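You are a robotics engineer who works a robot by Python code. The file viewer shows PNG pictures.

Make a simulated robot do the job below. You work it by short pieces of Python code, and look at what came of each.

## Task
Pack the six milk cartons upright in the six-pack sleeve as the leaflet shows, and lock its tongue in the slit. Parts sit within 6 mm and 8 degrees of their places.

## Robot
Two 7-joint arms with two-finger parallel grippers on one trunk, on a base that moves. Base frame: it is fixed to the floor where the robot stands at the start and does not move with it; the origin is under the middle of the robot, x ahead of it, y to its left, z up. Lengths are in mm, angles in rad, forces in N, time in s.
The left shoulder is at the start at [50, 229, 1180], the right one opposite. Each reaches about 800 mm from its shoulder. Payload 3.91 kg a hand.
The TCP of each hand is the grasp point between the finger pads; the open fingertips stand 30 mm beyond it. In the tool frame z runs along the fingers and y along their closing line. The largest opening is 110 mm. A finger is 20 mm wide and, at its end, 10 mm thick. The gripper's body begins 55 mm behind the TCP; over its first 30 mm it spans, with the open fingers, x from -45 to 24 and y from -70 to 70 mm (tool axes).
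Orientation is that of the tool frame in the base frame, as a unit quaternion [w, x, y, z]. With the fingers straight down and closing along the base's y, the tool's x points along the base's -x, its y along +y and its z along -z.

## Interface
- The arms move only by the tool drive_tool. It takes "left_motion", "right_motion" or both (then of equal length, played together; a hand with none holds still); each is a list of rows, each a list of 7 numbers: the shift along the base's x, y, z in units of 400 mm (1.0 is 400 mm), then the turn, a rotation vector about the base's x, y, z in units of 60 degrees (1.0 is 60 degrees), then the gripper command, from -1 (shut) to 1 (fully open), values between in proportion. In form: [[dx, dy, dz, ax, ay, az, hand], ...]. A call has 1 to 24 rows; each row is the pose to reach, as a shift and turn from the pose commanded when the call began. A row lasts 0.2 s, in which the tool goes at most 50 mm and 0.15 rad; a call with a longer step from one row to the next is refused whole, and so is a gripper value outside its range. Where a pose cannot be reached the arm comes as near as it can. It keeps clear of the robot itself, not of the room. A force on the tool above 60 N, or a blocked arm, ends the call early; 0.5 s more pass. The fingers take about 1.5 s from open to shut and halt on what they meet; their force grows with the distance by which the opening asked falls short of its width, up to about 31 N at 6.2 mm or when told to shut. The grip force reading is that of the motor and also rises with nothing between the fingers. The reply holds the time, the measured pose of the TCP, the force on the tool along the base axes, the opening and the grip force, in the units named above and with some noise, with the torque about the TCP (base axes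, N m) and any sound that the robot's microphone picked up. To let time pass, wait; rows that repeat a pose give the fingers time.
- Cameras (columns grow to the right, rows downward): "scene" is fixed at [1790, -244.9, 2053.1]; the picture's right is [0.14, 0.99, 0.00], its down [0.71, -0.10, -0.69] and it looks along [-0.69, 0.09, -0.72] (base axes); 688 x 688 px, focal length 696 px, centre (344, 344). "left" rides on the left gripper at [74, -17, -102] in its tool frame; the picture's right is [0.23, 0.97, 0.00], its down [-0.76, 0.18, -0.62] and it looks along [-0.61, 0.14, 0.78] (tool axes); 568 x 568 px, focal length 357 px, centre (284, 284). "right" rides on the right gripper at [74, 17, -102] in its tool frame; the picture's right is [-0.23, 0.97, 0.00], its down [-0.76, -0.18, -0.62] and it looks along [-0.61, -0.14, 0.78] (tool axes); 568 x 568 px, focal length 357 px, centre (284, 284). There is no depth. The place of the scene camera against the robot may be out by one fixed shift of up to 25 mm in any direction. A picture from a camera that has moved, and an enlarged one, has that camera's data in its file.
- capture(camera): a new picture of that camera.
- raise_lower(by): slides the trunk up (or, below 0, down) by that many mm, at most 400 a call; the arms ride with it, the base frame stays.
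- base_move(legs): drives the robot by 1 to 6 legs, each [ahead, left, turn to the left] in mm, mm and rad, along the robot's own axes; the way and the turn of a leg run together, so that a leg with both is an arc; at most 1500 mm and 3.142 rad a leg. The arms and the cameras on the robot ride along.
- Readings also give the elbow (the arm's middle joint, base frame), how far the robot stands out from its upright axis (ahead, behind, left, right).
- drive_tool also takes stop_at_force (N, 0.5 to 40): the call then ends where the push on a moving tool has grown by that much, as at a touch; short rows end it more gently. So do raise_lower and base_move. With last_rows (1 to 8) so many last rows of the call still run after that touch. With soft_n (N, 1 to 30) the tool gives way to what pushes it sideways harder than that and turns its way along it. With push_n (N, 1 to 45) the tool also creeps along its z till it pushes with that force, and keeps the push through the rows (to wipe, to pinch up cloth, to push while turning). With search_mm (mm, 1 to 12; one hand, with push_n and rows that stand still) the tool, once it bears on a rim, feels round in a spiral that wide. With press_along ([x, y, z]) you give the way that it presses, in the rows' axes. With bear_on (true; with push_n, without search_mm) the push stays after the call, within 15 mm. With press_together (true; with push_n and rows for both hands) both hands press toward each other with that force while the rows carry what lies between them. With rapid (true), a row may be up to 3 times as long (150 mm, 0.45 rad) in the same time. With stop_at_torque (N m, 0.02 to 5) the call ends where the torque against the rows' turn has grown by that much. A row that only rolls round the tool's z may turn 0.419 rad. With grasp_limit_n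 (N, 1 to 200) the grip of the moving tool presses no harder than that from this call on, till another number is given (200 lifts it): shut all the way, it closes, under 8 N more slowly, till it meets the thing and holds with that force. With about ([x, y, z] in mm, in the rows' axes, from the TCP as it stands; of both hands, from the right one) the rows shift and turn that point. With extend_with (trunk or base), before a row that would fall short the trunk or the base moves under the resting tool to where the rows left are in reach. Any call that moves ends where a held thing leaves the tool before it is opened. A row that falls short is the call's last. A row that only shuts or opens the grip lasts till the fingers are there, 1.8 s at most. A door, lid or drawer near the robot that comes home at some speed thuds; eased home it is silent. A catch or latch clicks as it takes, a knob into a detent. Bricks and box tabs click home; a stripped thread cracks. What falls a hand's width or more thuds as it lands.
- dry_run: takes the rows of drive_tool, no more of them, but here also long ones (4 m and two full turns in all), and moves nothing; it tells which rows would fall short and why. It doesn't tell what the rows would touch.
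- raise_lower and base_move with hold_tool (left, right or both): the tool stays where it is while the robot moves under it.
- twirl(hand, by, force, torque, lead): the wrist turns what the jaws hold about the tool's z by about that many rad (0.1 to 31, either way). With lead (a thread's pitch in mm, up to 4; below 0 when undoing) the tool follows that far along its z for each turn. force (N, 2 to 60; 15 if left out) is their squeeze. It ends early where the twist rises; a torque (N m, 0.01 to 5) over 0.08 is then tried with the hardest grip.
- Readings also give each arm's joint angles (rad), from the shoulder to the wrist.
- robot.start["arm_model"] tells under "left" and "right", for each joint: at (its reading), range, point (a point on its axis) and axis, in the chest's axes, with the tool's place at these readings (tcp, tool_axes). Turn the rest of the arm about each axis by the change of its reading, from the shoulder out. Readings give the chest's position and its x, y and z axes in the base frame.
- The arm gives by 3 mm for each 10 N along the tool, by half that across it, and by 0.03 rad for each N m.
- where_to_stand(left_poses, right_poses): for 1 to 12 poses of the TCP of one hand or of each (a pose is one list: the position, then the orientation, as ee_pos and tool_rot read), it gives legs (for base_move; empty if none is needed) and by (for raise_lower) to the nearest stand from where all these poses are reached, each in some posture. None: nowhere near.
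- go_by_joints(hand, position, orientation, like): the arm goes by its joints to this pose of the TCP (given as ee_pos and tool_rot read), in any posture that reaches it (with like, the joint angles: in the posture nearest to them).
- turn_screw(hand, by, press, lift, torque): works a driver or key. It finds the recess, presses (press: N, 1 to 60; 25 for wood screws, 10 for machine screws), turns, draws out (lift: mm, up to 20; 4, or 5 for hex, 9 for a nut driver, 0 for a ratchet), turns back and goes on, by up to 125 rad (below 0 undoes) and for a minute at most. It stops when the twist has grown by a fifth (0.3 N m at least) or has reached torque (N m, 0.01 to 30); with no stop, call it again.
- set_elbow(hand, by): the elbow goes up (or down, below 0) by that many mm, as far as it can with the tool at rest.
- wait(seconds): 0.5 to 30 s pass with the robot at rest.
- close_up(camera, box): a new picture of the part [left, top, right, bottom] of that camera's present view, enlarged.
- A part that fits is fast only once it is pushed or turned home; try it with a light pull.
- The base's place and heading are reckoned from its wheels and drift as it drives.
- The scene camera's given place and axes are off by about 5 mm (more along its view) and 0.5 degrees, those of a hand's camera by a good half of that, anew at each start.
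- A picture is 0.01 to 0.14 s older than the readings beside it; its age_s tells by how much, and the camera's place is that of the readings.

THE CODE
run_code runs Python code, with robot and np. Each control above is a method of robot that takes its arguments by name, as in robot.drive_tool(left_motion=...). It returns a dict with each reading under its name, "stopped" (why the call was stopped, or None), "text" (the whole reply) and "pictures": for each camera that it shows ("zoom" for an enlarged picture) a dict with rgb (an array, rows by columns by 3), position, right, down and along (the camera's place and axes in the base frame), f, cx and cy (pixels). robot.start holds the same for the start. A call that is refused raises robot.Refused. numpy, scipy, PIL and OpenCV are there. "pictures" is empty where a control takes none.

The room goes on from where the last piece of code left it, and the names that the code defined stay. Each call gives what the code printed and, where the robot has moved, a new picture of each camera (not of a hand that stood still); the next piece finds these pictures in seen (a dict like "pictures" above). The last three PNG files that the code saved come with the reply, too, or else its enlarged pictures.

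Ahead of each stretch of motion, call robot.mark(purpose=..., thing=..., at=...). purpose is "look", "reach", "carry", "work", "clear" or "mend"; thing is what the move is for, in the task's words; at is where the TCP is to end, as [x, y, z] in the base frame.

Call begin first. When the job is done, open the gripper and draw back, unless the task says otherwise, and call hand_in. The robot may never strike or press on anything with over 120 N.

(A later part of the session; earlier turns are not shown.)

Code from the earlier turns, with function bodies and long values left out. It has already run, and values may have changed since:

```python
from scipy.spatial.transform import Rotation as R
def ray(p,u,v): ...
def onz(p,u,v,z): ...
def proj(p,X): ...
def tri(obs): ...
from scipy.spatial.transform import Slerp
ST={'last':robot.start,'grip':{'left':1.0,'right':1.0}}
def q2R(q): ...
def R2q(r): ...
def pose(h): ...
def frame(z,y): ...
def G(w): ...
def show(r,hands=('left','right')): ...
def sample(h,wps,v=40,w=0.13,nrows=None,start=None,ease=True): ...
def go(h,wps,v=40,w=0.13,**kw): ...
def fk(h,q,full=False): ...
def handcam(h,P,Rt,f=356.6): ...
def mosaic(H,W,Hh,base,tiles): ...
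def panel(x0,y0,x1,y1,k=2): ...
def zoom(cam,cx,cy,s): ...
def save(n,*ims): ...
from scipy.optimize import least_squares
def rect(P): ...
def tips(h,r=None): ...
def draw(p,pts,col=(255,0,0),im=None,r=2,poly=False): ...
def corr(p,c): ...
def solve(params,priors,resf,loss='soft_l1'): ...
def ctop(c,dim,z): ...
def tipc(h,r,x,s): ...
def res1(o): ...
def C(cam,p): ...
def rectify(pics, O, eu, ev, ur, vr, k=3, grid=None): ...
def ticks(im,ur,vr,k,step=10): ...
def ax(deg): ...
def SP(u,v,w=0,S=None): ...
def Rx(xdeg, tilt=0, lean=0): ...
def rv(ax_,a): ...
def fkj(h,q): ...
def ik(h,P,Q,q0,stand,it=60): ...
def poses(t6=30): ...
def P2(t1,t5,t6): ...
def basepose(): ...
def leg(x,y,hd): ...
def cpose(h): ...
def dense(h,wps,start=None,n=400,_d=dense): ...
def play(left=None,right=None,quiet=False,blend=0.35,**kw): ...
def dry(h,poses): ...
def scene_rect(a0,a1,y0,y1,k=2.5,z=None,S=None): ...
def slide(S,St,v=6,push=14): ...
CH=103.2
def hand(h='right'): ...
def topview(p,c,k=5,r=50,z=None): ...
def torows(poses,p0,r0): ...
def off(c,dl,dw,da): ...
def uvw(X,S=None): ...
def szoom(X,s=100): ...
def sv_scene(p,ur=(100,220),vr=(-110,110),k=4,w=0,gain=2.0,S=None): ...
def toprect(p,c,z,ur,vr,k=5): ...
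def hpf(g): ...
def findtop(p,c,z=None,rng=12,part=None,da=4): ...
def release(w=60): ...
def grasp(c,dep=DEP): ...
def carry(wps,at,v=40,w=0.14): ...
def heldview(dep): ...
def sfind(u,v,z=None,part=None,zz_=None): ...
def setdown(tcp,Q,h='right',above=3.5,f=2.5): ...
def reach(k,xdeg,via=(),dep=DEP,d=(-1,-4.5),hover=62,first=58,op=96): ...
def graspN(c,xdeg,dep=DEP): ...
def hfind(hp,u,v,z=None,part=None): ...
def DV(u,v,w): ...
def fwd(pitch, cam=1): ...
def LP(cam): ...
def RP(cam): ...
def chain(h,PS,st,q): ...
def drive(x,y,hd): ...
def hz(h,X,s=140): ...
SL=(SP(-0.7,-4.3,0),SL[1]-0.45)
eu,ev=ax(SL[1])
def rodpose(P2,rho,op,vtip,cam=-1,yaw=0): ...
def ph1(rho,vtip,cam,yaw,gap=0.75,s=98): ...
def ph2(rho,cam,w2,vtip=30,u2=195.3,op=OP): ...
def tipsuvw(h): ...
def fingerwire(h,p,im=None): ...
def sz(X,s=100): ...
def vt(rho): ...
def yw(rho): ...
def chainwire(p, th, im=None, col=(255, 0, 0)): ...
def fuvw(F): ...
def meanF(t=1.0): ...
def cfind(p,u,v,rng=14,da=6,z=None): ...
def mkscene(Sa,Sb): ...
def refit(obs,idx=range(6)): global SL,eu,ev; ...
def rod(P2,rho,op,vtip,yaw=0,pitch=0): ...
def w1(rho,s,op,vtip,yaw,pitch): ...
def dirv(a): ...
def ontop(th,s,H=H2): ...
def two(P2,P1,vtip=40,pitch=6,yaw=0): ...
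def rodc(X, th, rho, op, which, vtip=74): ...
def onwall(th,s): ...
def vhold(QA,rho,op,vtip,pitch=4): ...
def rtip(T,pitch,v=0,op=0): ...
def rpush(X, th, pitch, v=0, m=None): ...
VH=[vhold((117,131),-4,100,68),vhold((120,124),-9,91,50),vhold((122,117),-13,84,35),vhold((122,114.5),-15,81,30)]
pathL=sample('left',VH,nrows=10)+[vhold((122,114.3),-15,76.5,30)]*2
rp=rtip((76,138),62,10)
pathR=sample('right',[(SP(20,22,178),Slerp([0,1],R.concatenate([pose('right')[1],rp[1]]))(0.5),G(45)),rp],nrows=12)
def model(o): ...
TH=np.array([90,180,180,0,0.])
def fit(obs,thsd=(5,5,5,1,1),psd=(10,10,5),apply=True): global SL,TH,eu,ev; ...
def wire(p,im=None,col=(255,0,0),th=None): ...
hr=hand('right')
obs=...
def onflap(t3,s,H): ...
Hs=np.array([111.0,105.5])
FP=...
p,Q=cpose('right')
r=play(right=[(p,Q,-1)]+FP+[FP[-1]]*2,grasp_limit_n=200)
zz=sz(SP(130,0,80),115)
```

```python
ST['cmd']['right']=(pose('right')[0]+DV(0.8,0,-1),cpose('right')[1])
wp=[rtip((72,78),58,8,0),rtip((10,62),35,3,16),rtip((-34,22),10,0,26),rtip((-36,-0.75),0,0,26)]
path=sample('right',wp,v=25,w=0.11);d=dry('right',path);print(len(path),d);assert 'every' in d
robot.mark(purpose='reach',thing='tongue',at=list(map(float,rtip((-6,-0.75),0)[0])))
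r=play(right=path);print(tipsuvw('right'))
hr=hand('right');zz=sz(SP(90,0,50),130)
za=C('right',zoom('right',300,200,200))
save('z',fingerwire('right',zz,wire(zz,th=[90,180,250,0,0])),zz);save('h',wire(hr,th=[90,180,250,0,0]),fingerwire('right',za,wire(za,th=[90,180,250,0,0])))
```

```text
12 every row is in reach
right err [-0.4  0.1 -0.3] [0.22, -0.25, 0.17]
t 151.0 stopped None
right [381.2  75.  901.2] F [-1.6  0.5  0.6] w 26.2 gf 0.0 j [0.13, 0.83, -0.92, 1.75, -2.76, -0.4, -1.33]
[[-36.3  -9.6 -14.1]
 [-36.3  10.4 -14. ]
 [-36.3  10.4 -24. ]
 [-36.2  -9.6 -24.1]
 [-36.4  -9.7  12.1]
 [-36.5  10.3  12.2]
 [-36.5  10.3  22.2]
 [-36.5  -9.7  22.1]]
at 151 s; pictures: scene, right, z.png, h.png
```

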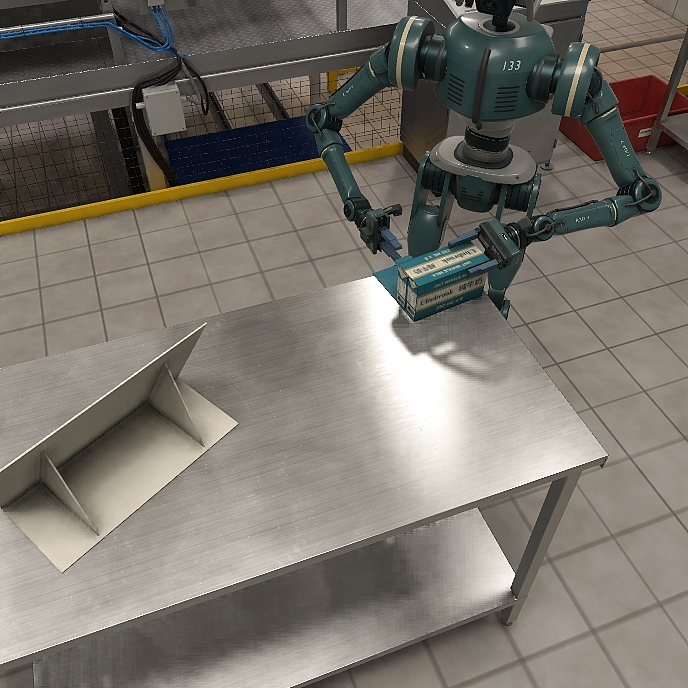

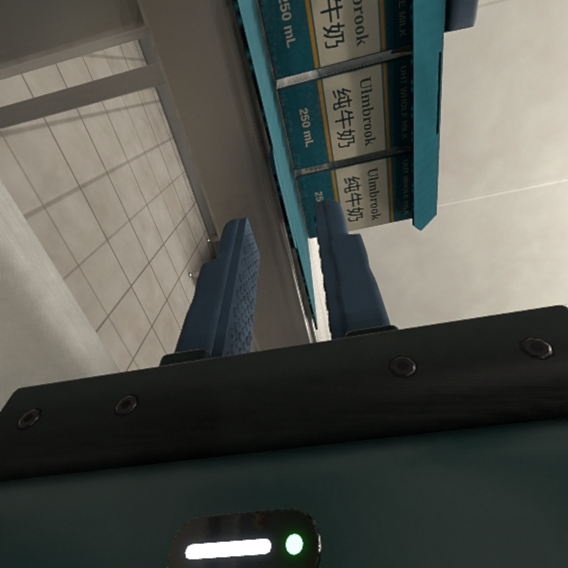

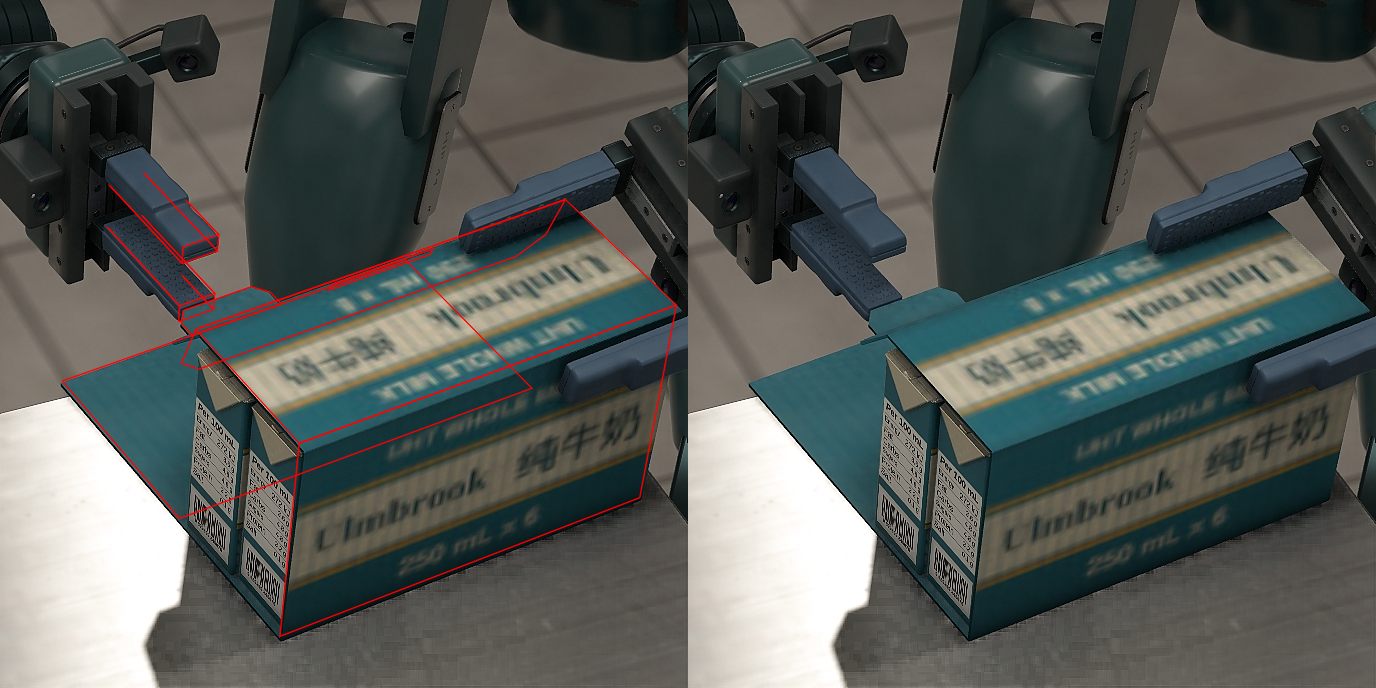

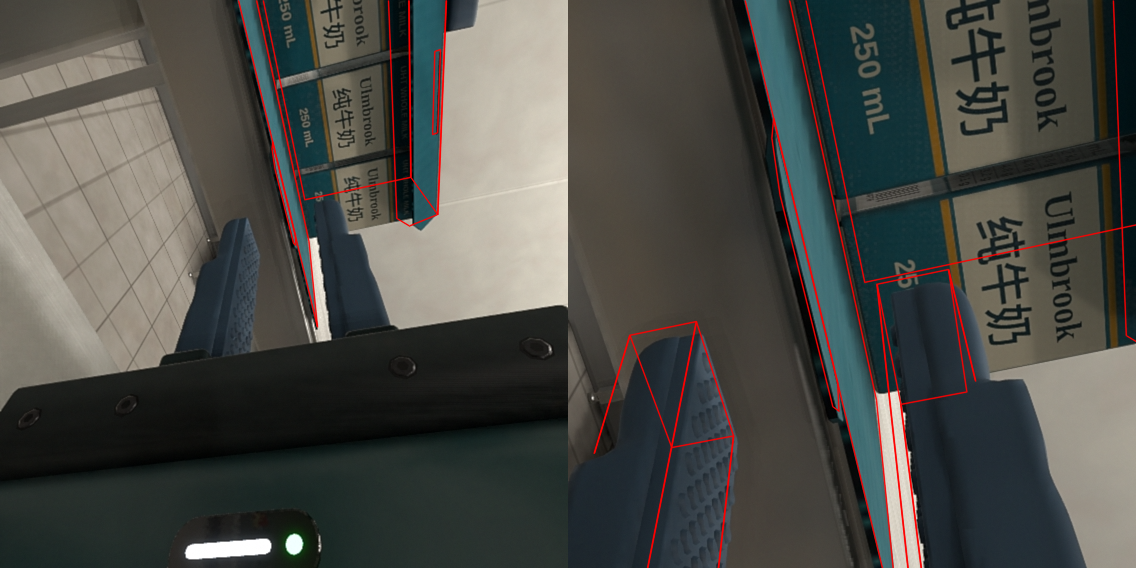

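```python
def tong(beta,op=0,s=7.0,lift=0): return rtip(np.array([0,-0.75+lift])+s*dirv(180-beta),beta,0,op)
BP=[tong(b,0,7,min(3,b/15)) for b in(3,9,16,24,32,40,48,56,64,72,80,87,93,98,100)]
d=dry('right',[tong(0,14)]+BP);print(d);assert 'every' in d
r=play(right=[rtip((-28,-0.75),0,0,22),rtip((-17,-0.75),0,0,17),rtip((-9,-0.75),0,0,13),tong(0,13),tong(0,13),tong(0,0)])
print(tipsuvw('right')[[0,4]])
zz=sz(SP(10,0,0),70);save('z',fingerwire('right',zz,wire(zz,th=[90,180,228,0,0])),zz)
```

```text
every row is in reach
right err [0.7 0.1 0.1] [-0.31, 0.12, 0.17]
t 152.4 stopped None
right [409.7  84.7 901.6] F [-0.4 -0.9  0. ] w 0.7 gf 31.6 j [0.25, 0.79, -1.02, 1.71, -2.62, -0.37, -1.46]
[[ -6.2 -10.   -1.1]
 [ -6.2 -10.   -0.4]]
at 152 s; pictures: scene, right, z.png
```

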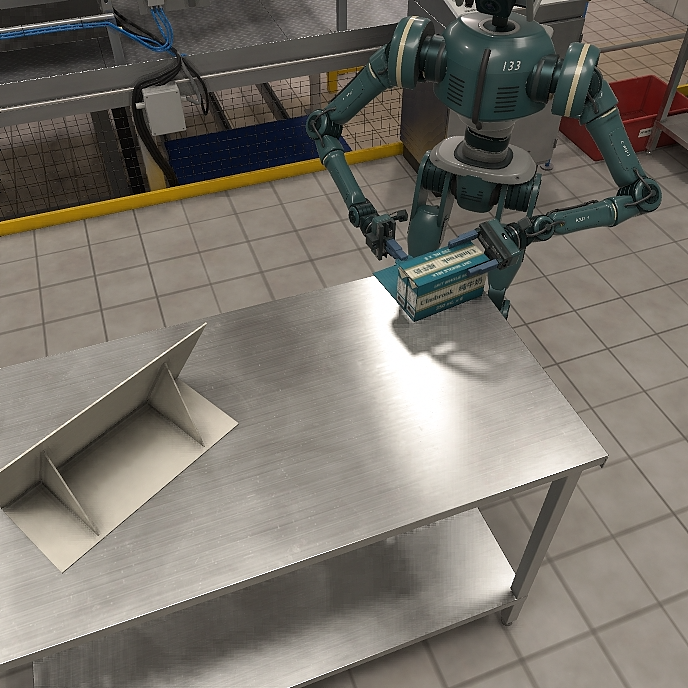

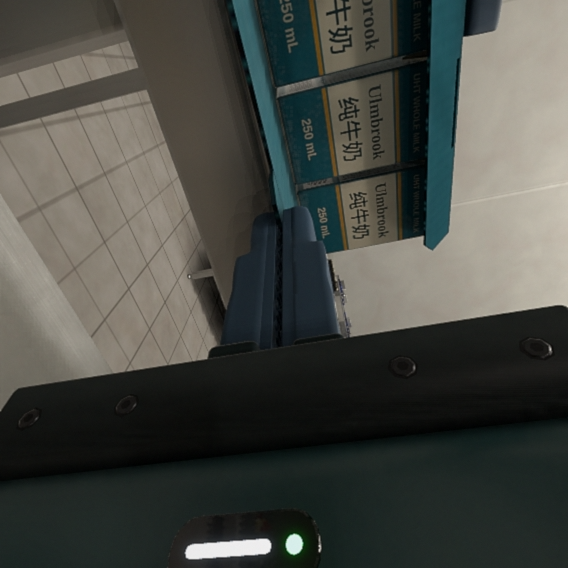

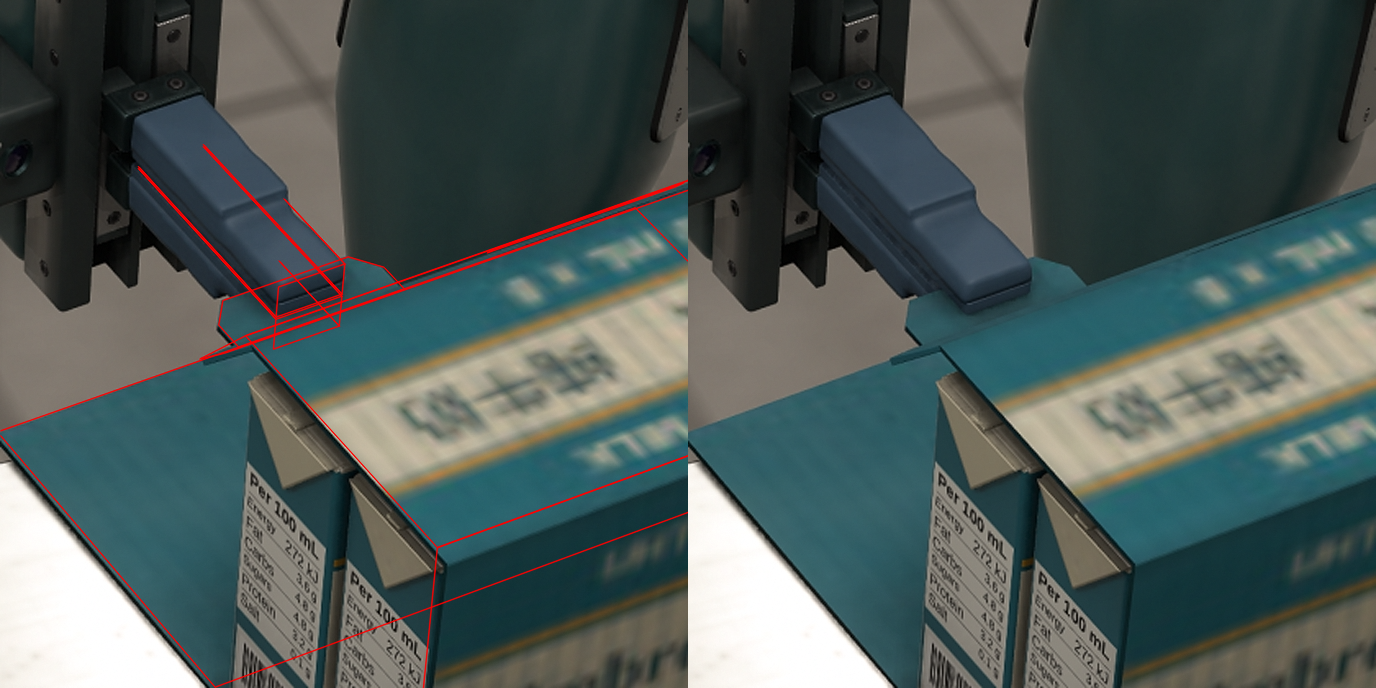

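```python
ST['cmd']['right']=(pose('right')[0],cpose('right')[1])
BP=[tong(b,0,6.4,min(3.5,b/10)) for b in(3,9,16,23,30,37,44,51,58,65,72,79,86,92,97,100)]
robot.mark(purpose='work',thing='tongue',at=list(map(float,BP[-1][0])))
r=play(right=BP+[BP[-1]]*2)
print(fuvw(r['right_contact_force']),fuvw(r['right_torque'])*1000,tipsuvw('right')[[0,4]])
zz=sz(SP(60,0,50),110);save('z',fingerwire('right',zz,wire(zz,th=[90,180,228,2,98])),zz)
```

```text
right err [ 0.3 -0.7 -0.1] [-0.05, 0.28, 0.16]
t 156.1 stopped None
right [450.1  98.3 940.8] F [-3.1 -0.8 -0.4] w 0.7 gf 30.9 j [1.1, 0.27, -1.28, 1.45, -2.0, 1.83, -1.36]
[-3.2  0.3 -0.4] [ 7.8 82.1 90. ] [[  0.7 -10.7   9. ]
 [  1.4 -10.7   8.9]]
at 156 s; pictures: scene, right, z.png
```

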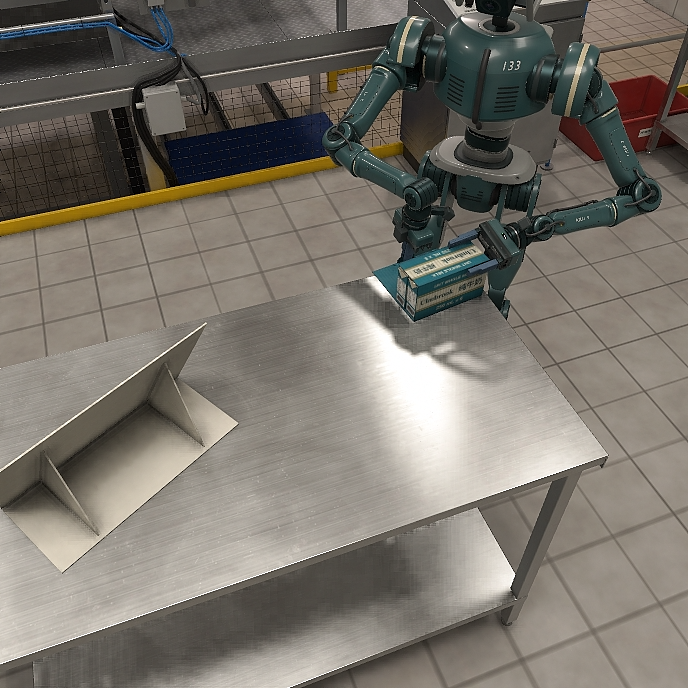

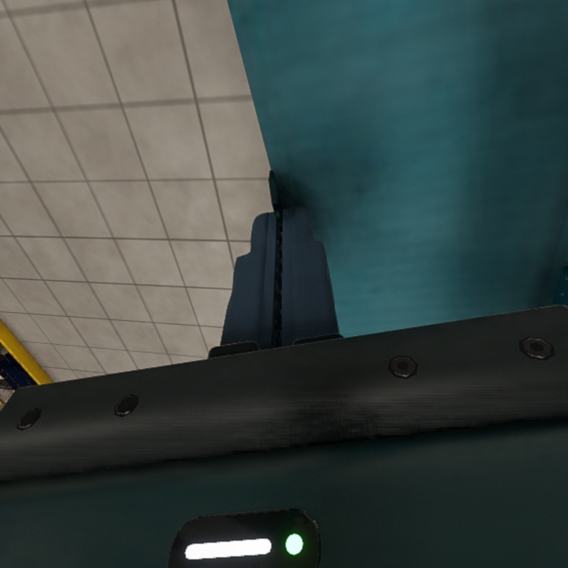

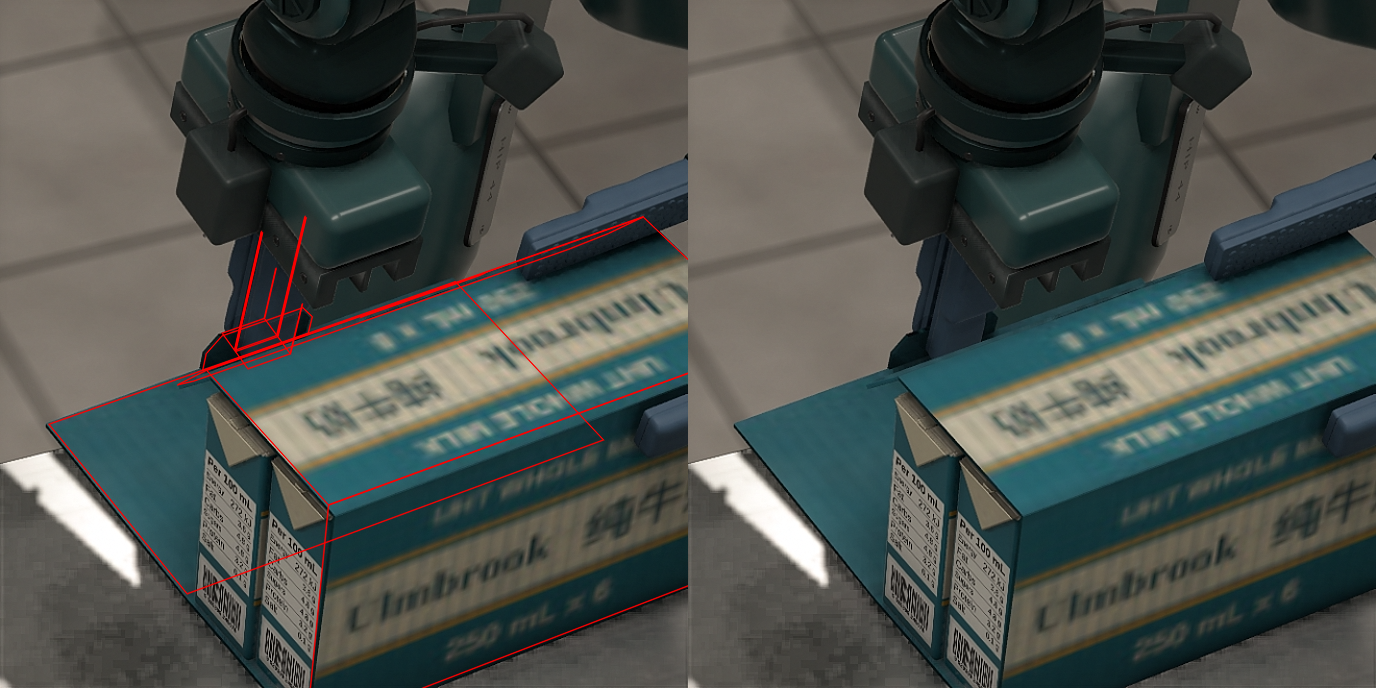

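```python
r=play(right=[rtip((0.3,10),96,0,12),rtip((0,11),92,0,24),rtip((0,11.5),88,0,36)])
za=C('right',zoom('right',280,200,130));zz=sz(SP(0,0,10),60)
def tongwire(p,tF,angs,im=None):
    im=p['rgb'].copy() if im is None else im
    for a,col in zip(angs,((255,0,0),(0,255,0),(255,255,0),(255,0,255))):
        f=model({'pose':[0,0,0],'th':[90,180,228,tF,a]})
        draw(p,[f('tongue',s,v) for s,v in[(0,-25),(10,-25),(18,-19),(18,19),(10,25),(0,25)]],col,im,poly=True)
    return im
save('z',tongwire(zz,1,(50,70,90)),zz);save('h',tongwire(za,1,(50,70,90)),za)
```

```text
right err [-0.1  0.4 -0.5] [0.08, -0.04, -0.08]
t 157.1 stopped None
right [442.8  96.9 943.3] F [0.6 0.  0.4] w 36.3 gf 0.0 j [1.09, 0.42, -1.3, 1.66, -2.01, 1.63, -1.3]
at 157 s; pictures: scene, right, z.png, h.png
```

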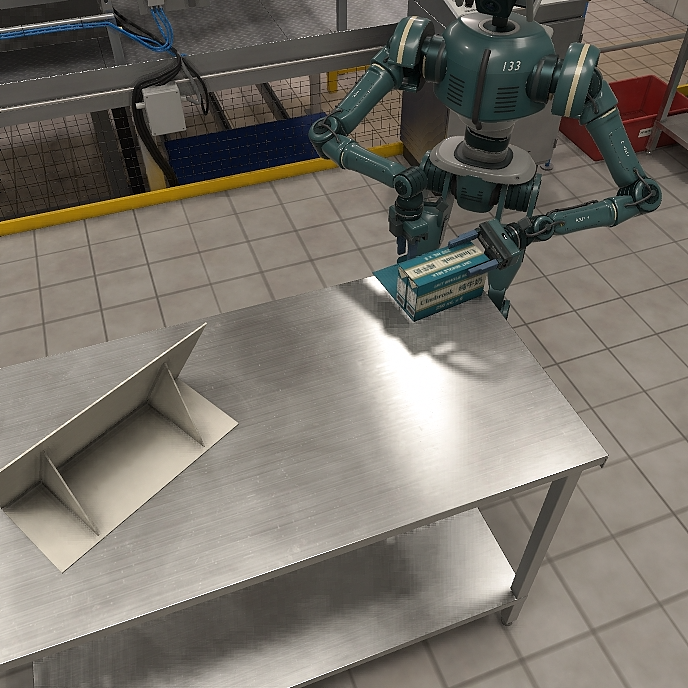

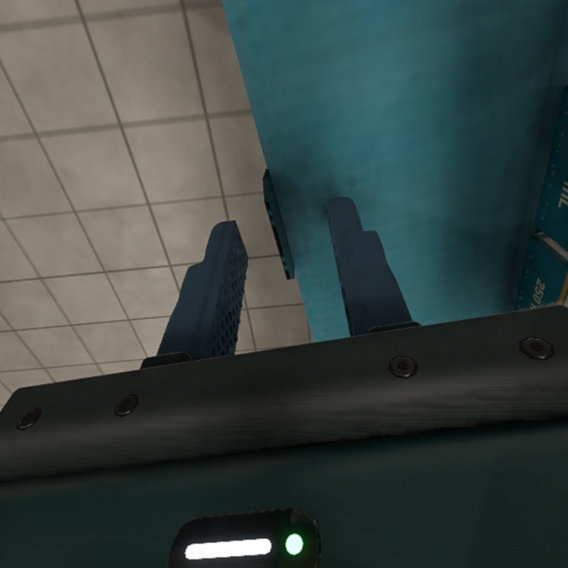

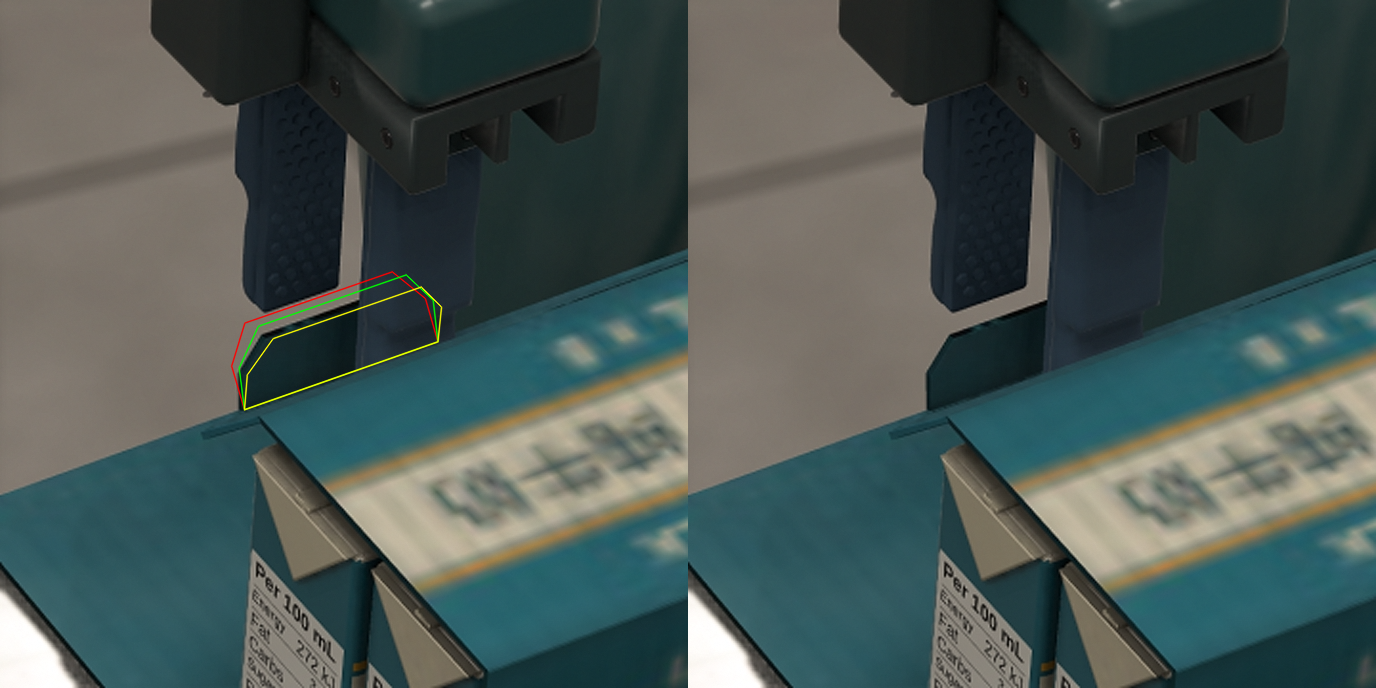

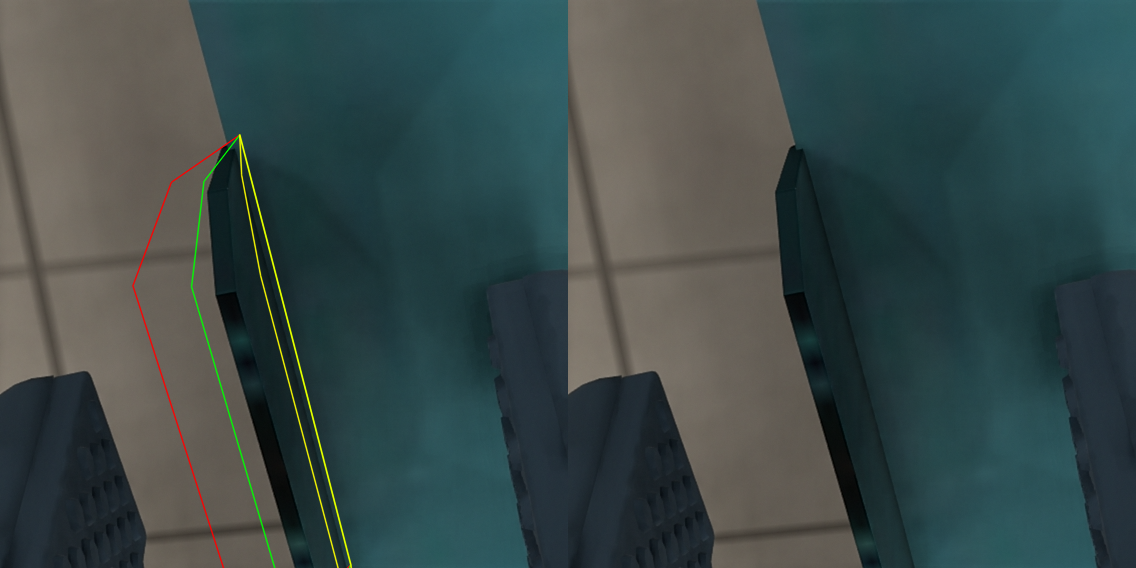

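```python
ST['cmd']['right']=(pose('right')[0],cpose('right')[1])
print(tipsuvw('right')[[0,4]])
r=play(right=[rtip((u_,11.8),88,0,36) for u_ in(6,12,15,17.3,18.8)])
print(tipsuvw('right')[[0,4]])
za=C('right',zoom('right',240,210,130));save('h',tongwire(za,0,(90,100,110)),za)
```

```text
[[-18.1  -9.6  10.4]
 [ 18.2  -9.6  11.7]]
right err [-0.2 -0.4 -0.9] [-0.05, 0.18, 0.01]
t 158.3 stopped None
right [460.4 102.4 943.2] F [-0.7 -0.2 -0.2] w 37.1 gf 0.5 j [1.11, 0.36, -1.3, 1.58, -2.01, 1.63, -1.32]
[[ -0.2 -10.3  10.3]
 [ 36.9 -10.3  11.5]]
at 158 s; pictures: scene, right, h.png
```

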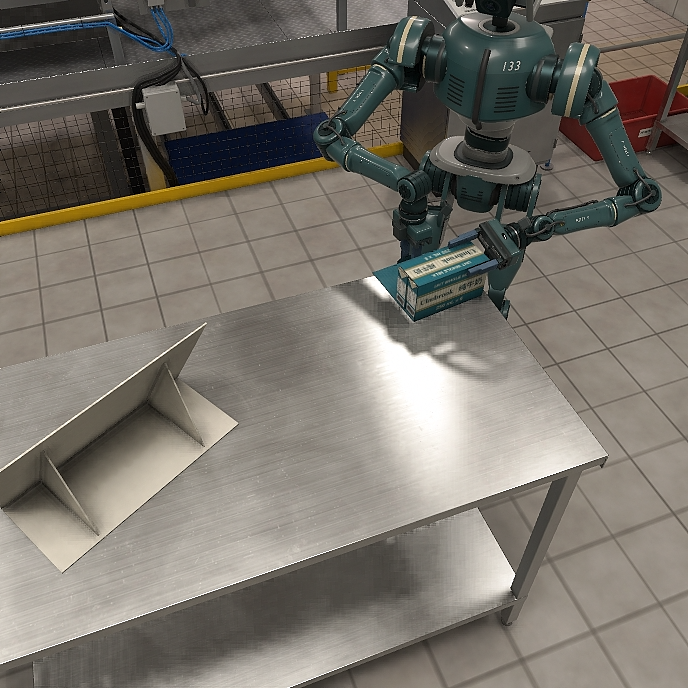

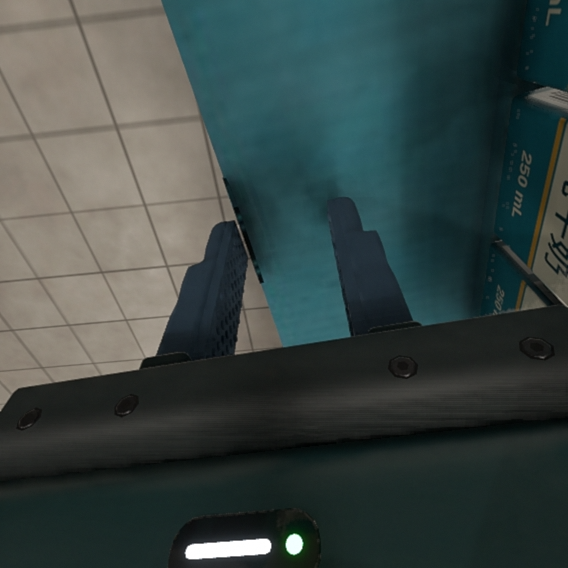

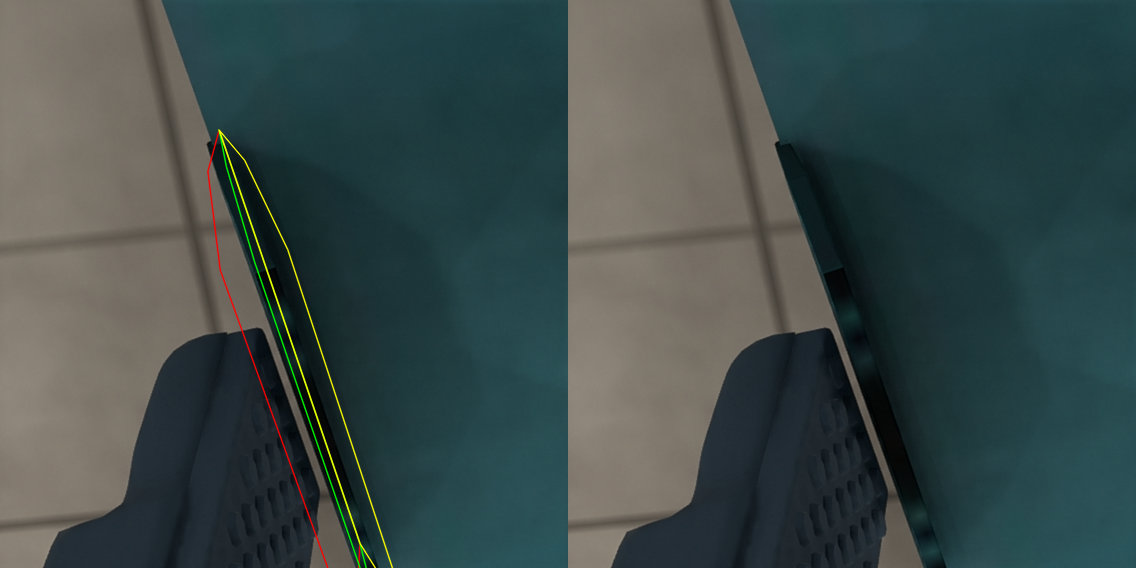

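```python
HF=np.array([108.,0.])
def wallpush(al,pitch,s=96,v=0,out=2.2):
    X=HF+s*dirv(180-al)+out*dirv(270-al);return rtip(X-10*dirv(90-pitch),pitch,v,0)
wp=[rtip((10,15),87,0,36),rtip((4,32),78,0,30),rtip((-26,32),50,0,12),rtip((-34,5),20,0,0),rtip((-20,-15),2,0,0),rtip((11,-16),0,0,0)]
path=sample('right',wp,v=16,w=0.12);print(len(path))
WP=[wallpush(a,float(np.interp(a,[0,20,76],[0,0,15]))) for a in(0,3,8,14,21,28,35,42,49,56,62,67,71,74,76)]
d=dry('right',path[1::2]+WP);print(d);assert 'every' in d
robot.mark(purpose='reach',thing='six-pack sleeve',at=list(map(float,path[-1][0])))
r=play(right=path)
print(tipsuvw('right')[[2,6]])
za=C('right',zoom('right',290,190,150));zz=sz(SP(0,0,10),60);save('z',tongwire(zz,0,(80,90,100)),zz);save('h',fingerwire('right',za,tongwire(za,0,(80,90,100))),za)
```

```text
17
every row is in reach
right err [ 0.2 -0.5  1.4] [0.34, 0.06, -0.01]
t 162.2 stopped None
right [426.1  90.1 887.7] F [-0.5  0.5  0.3] w 0.1 gf 24.3 j [0.36, 0.75, -1.16, 1.63, -2.46, -0.42, -1.57]
[[ 11.    9.6 -24.6]
 [ 11.    9.5  -4.5]]
at 162 s; pictures: scene, right, z.png, h.png
```

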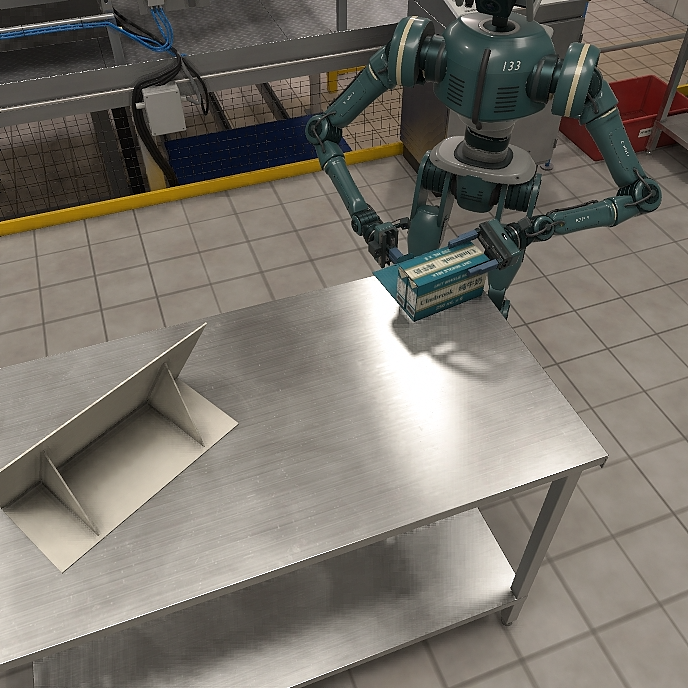

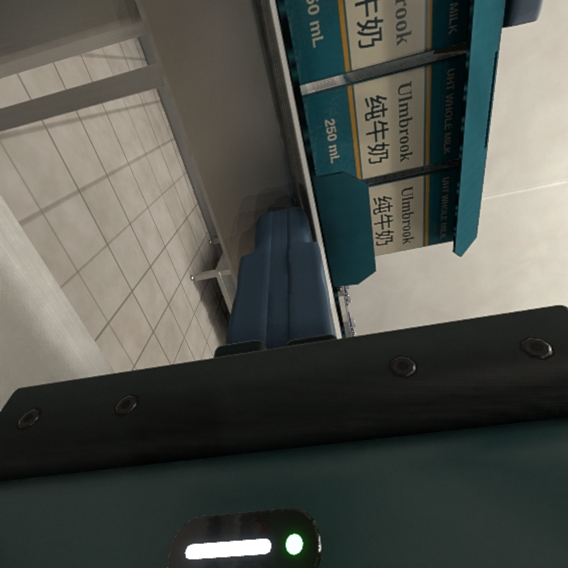

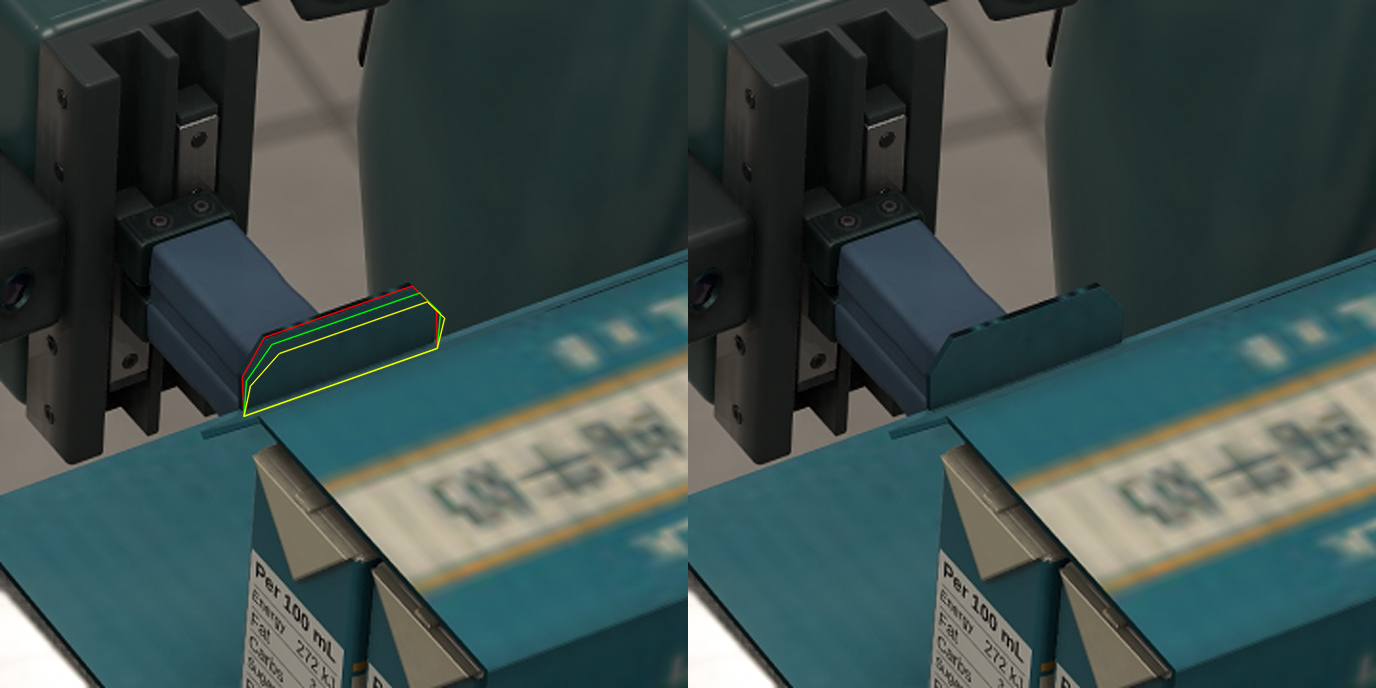

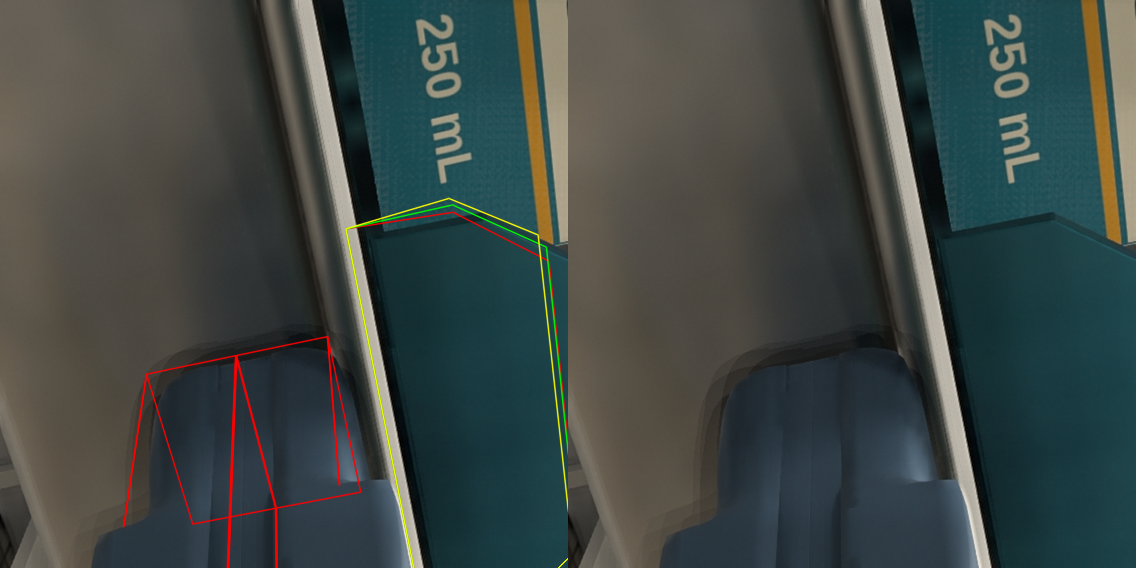

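```python
robot.mark(purpose='work',thing='six-pack sleeve',at=list(map(float,wallpush(90,15)[0])))
r=play(right=WP+[WP[-1]]*2)
print(fuvw(r['right_contact_force']),fuvw(r['left_contact_force']),tipsuvw('right')[[2,6]])
hr=hand('right');c=proj(hr,SP(100,0,108));za=C('right',zoom('right',c[0],c[1],150));zz=sz(SP(105,-30,100),70)
hl=hand('left')
th=[90,180.3,232,76,85]
save('z',wire(zz,th=th),zz);save('h',wire(za,th=th),za)
```

```text
right err [-1.9 -1.8 -1.4] [0.08, -0.01, 0.09]
t 165.6 stopped None
right [490.1 112.1 991.6] F [-3.  -1.1  0.3] w 0.1 gf 24.6 j [0.4, 0.59, -0.81, 1.92, -2.41, 0.43, -1.6]
[-3.2 -0.   0.3] [2.7 0.  0.6] [[75.   9.  71.9]
 [80.2  9.  91.3]]
at 166 s; pictures: scene, right, z.png, h.png
```

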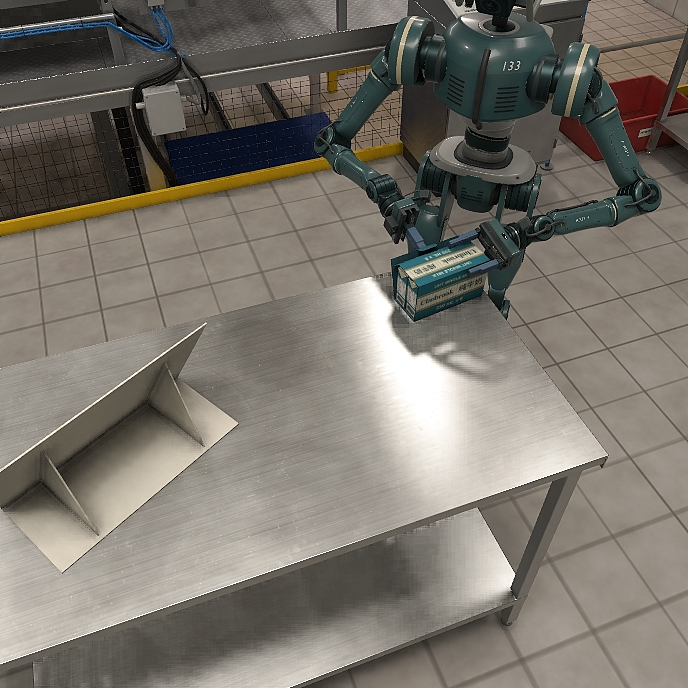

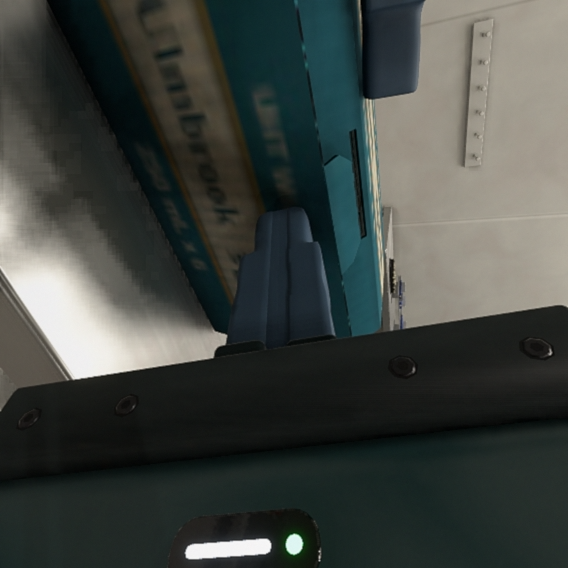

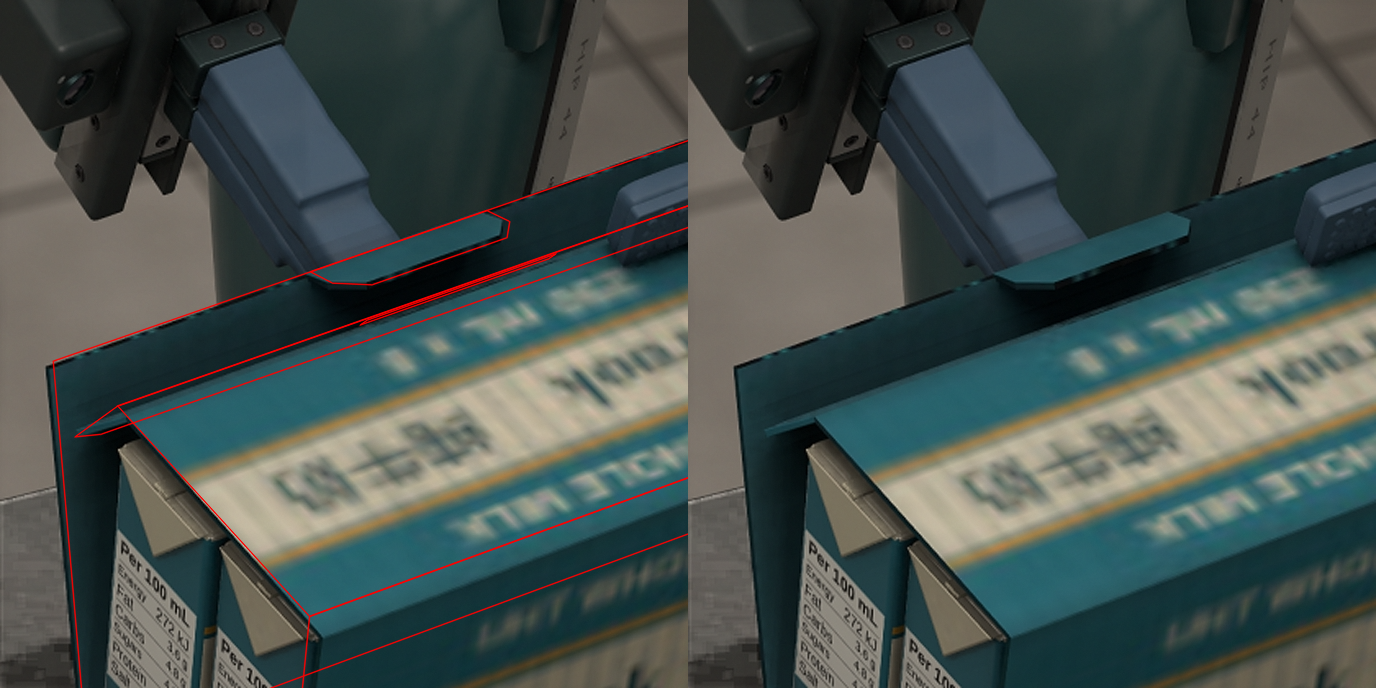

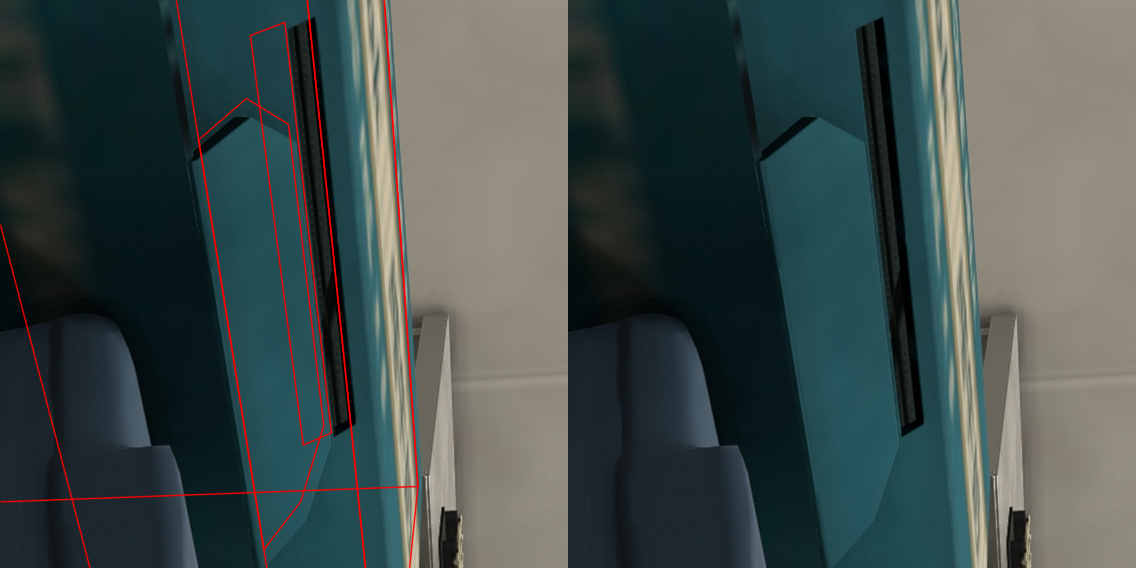

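```python
def vline(p,a,b,L):
    s=least_squares(lambda x:np.r_[proj(p,SP(x[0],x[1]+L/2,x[2]))-a,proj(p,SP(x[0],x[1]-L/2,x[2]))-b],[105,0,108]);return s.x,np.abs(s.fun).max().round(1)
for n,a_,b_,L in(('slit lower',(288,29),(333,437),53),('slit upper',(315,17),(355,424),53),('tip',(296,141),(331,440),38),('chamfer',(251,117),(307,520),50),('root',(194,162),(267,566),50)): print(n,*vline(za,a_,b_,L))
print('cam',uvw(za['position']))
c=proj(hr,SP(103,22,113));zb=C('right',zoom('right',c[0],c[1],64));c=proj(hr,SP(100,-23,113));zc=C('right',zoom('right',c[0],c[1],64))
def br(p,g=2.2): return np.clip(p['rgb'].astype(float)*g,0,255).astype('uint8')
save('h',br(zb),br(zc));save('l',br(hl,1.2))
```

```text
slit lower [108.9  -0.8 110.1] 0.4
slit upper [111.9  -0.9 112.7] 0.4
tip [ 97.8  -1.5 111.5] 0.5
chamfer [ 88.8  -1.1 108.9] 1.3
root [ 80.6  -1.7 104.7] 4.2
cam [-44.6  72.8 134.4]
at 166 s; pictures: h.png, l.png
```

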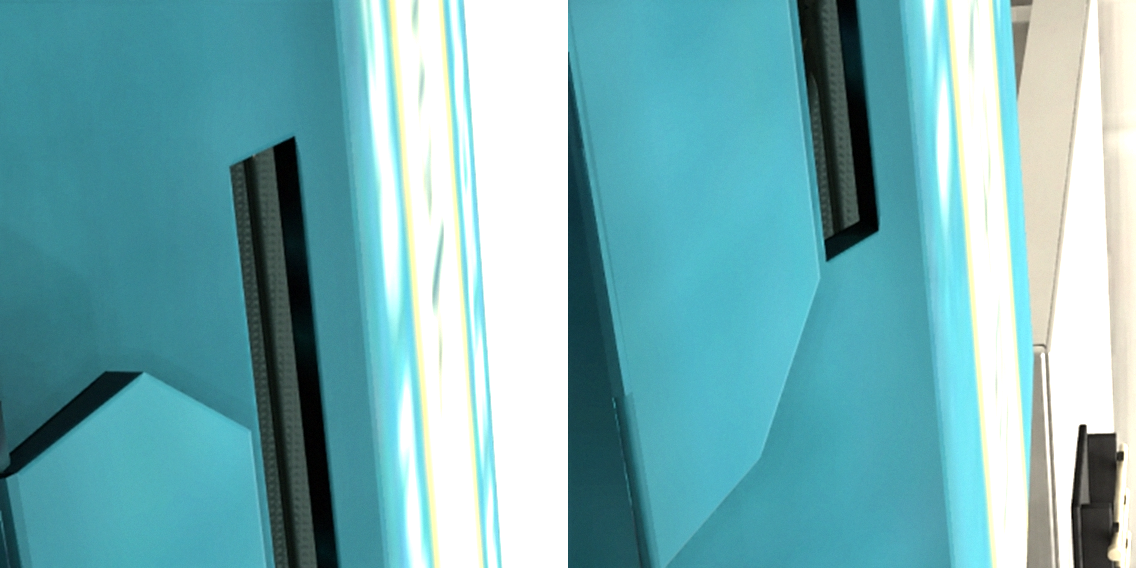

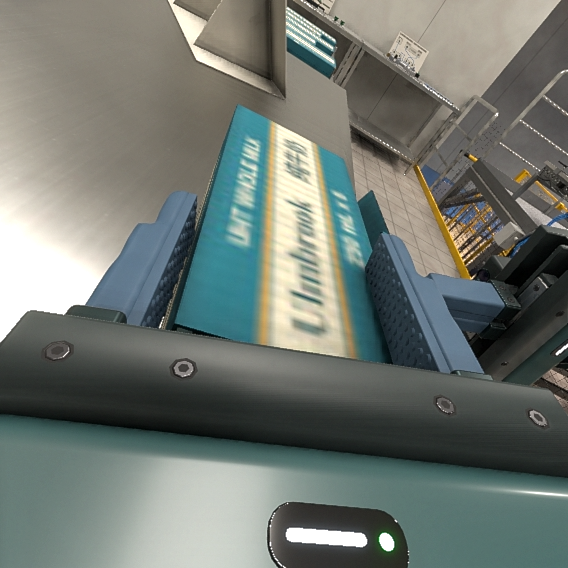

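```python
zz=sz(SP(150,-50,55),90);zw=sz(SP(150,60,60),90)
save('z',fingerwire('left',zz,wire(zz,th=[90,180,225,75,85])),br(zz,1.5));save('y',fingerwire('left',zw,wire(zw,th=[90,180,225,75,85])),br(zw,1.5))
print(tipsuvw('left'))
```

```text
[[198.9  33.4  94.9]
 [204.   32.  114.2]
 [213.6  31.8 111.6]
 [208.5  33.2  92.3]
 [124.8  34.8 114.6]
 [129.9  33.4 133.8]
 [120.3  33.6 136.4]
 [115.2  35.  117.1]]
at 166 s; pictures: z.png, y.png
```

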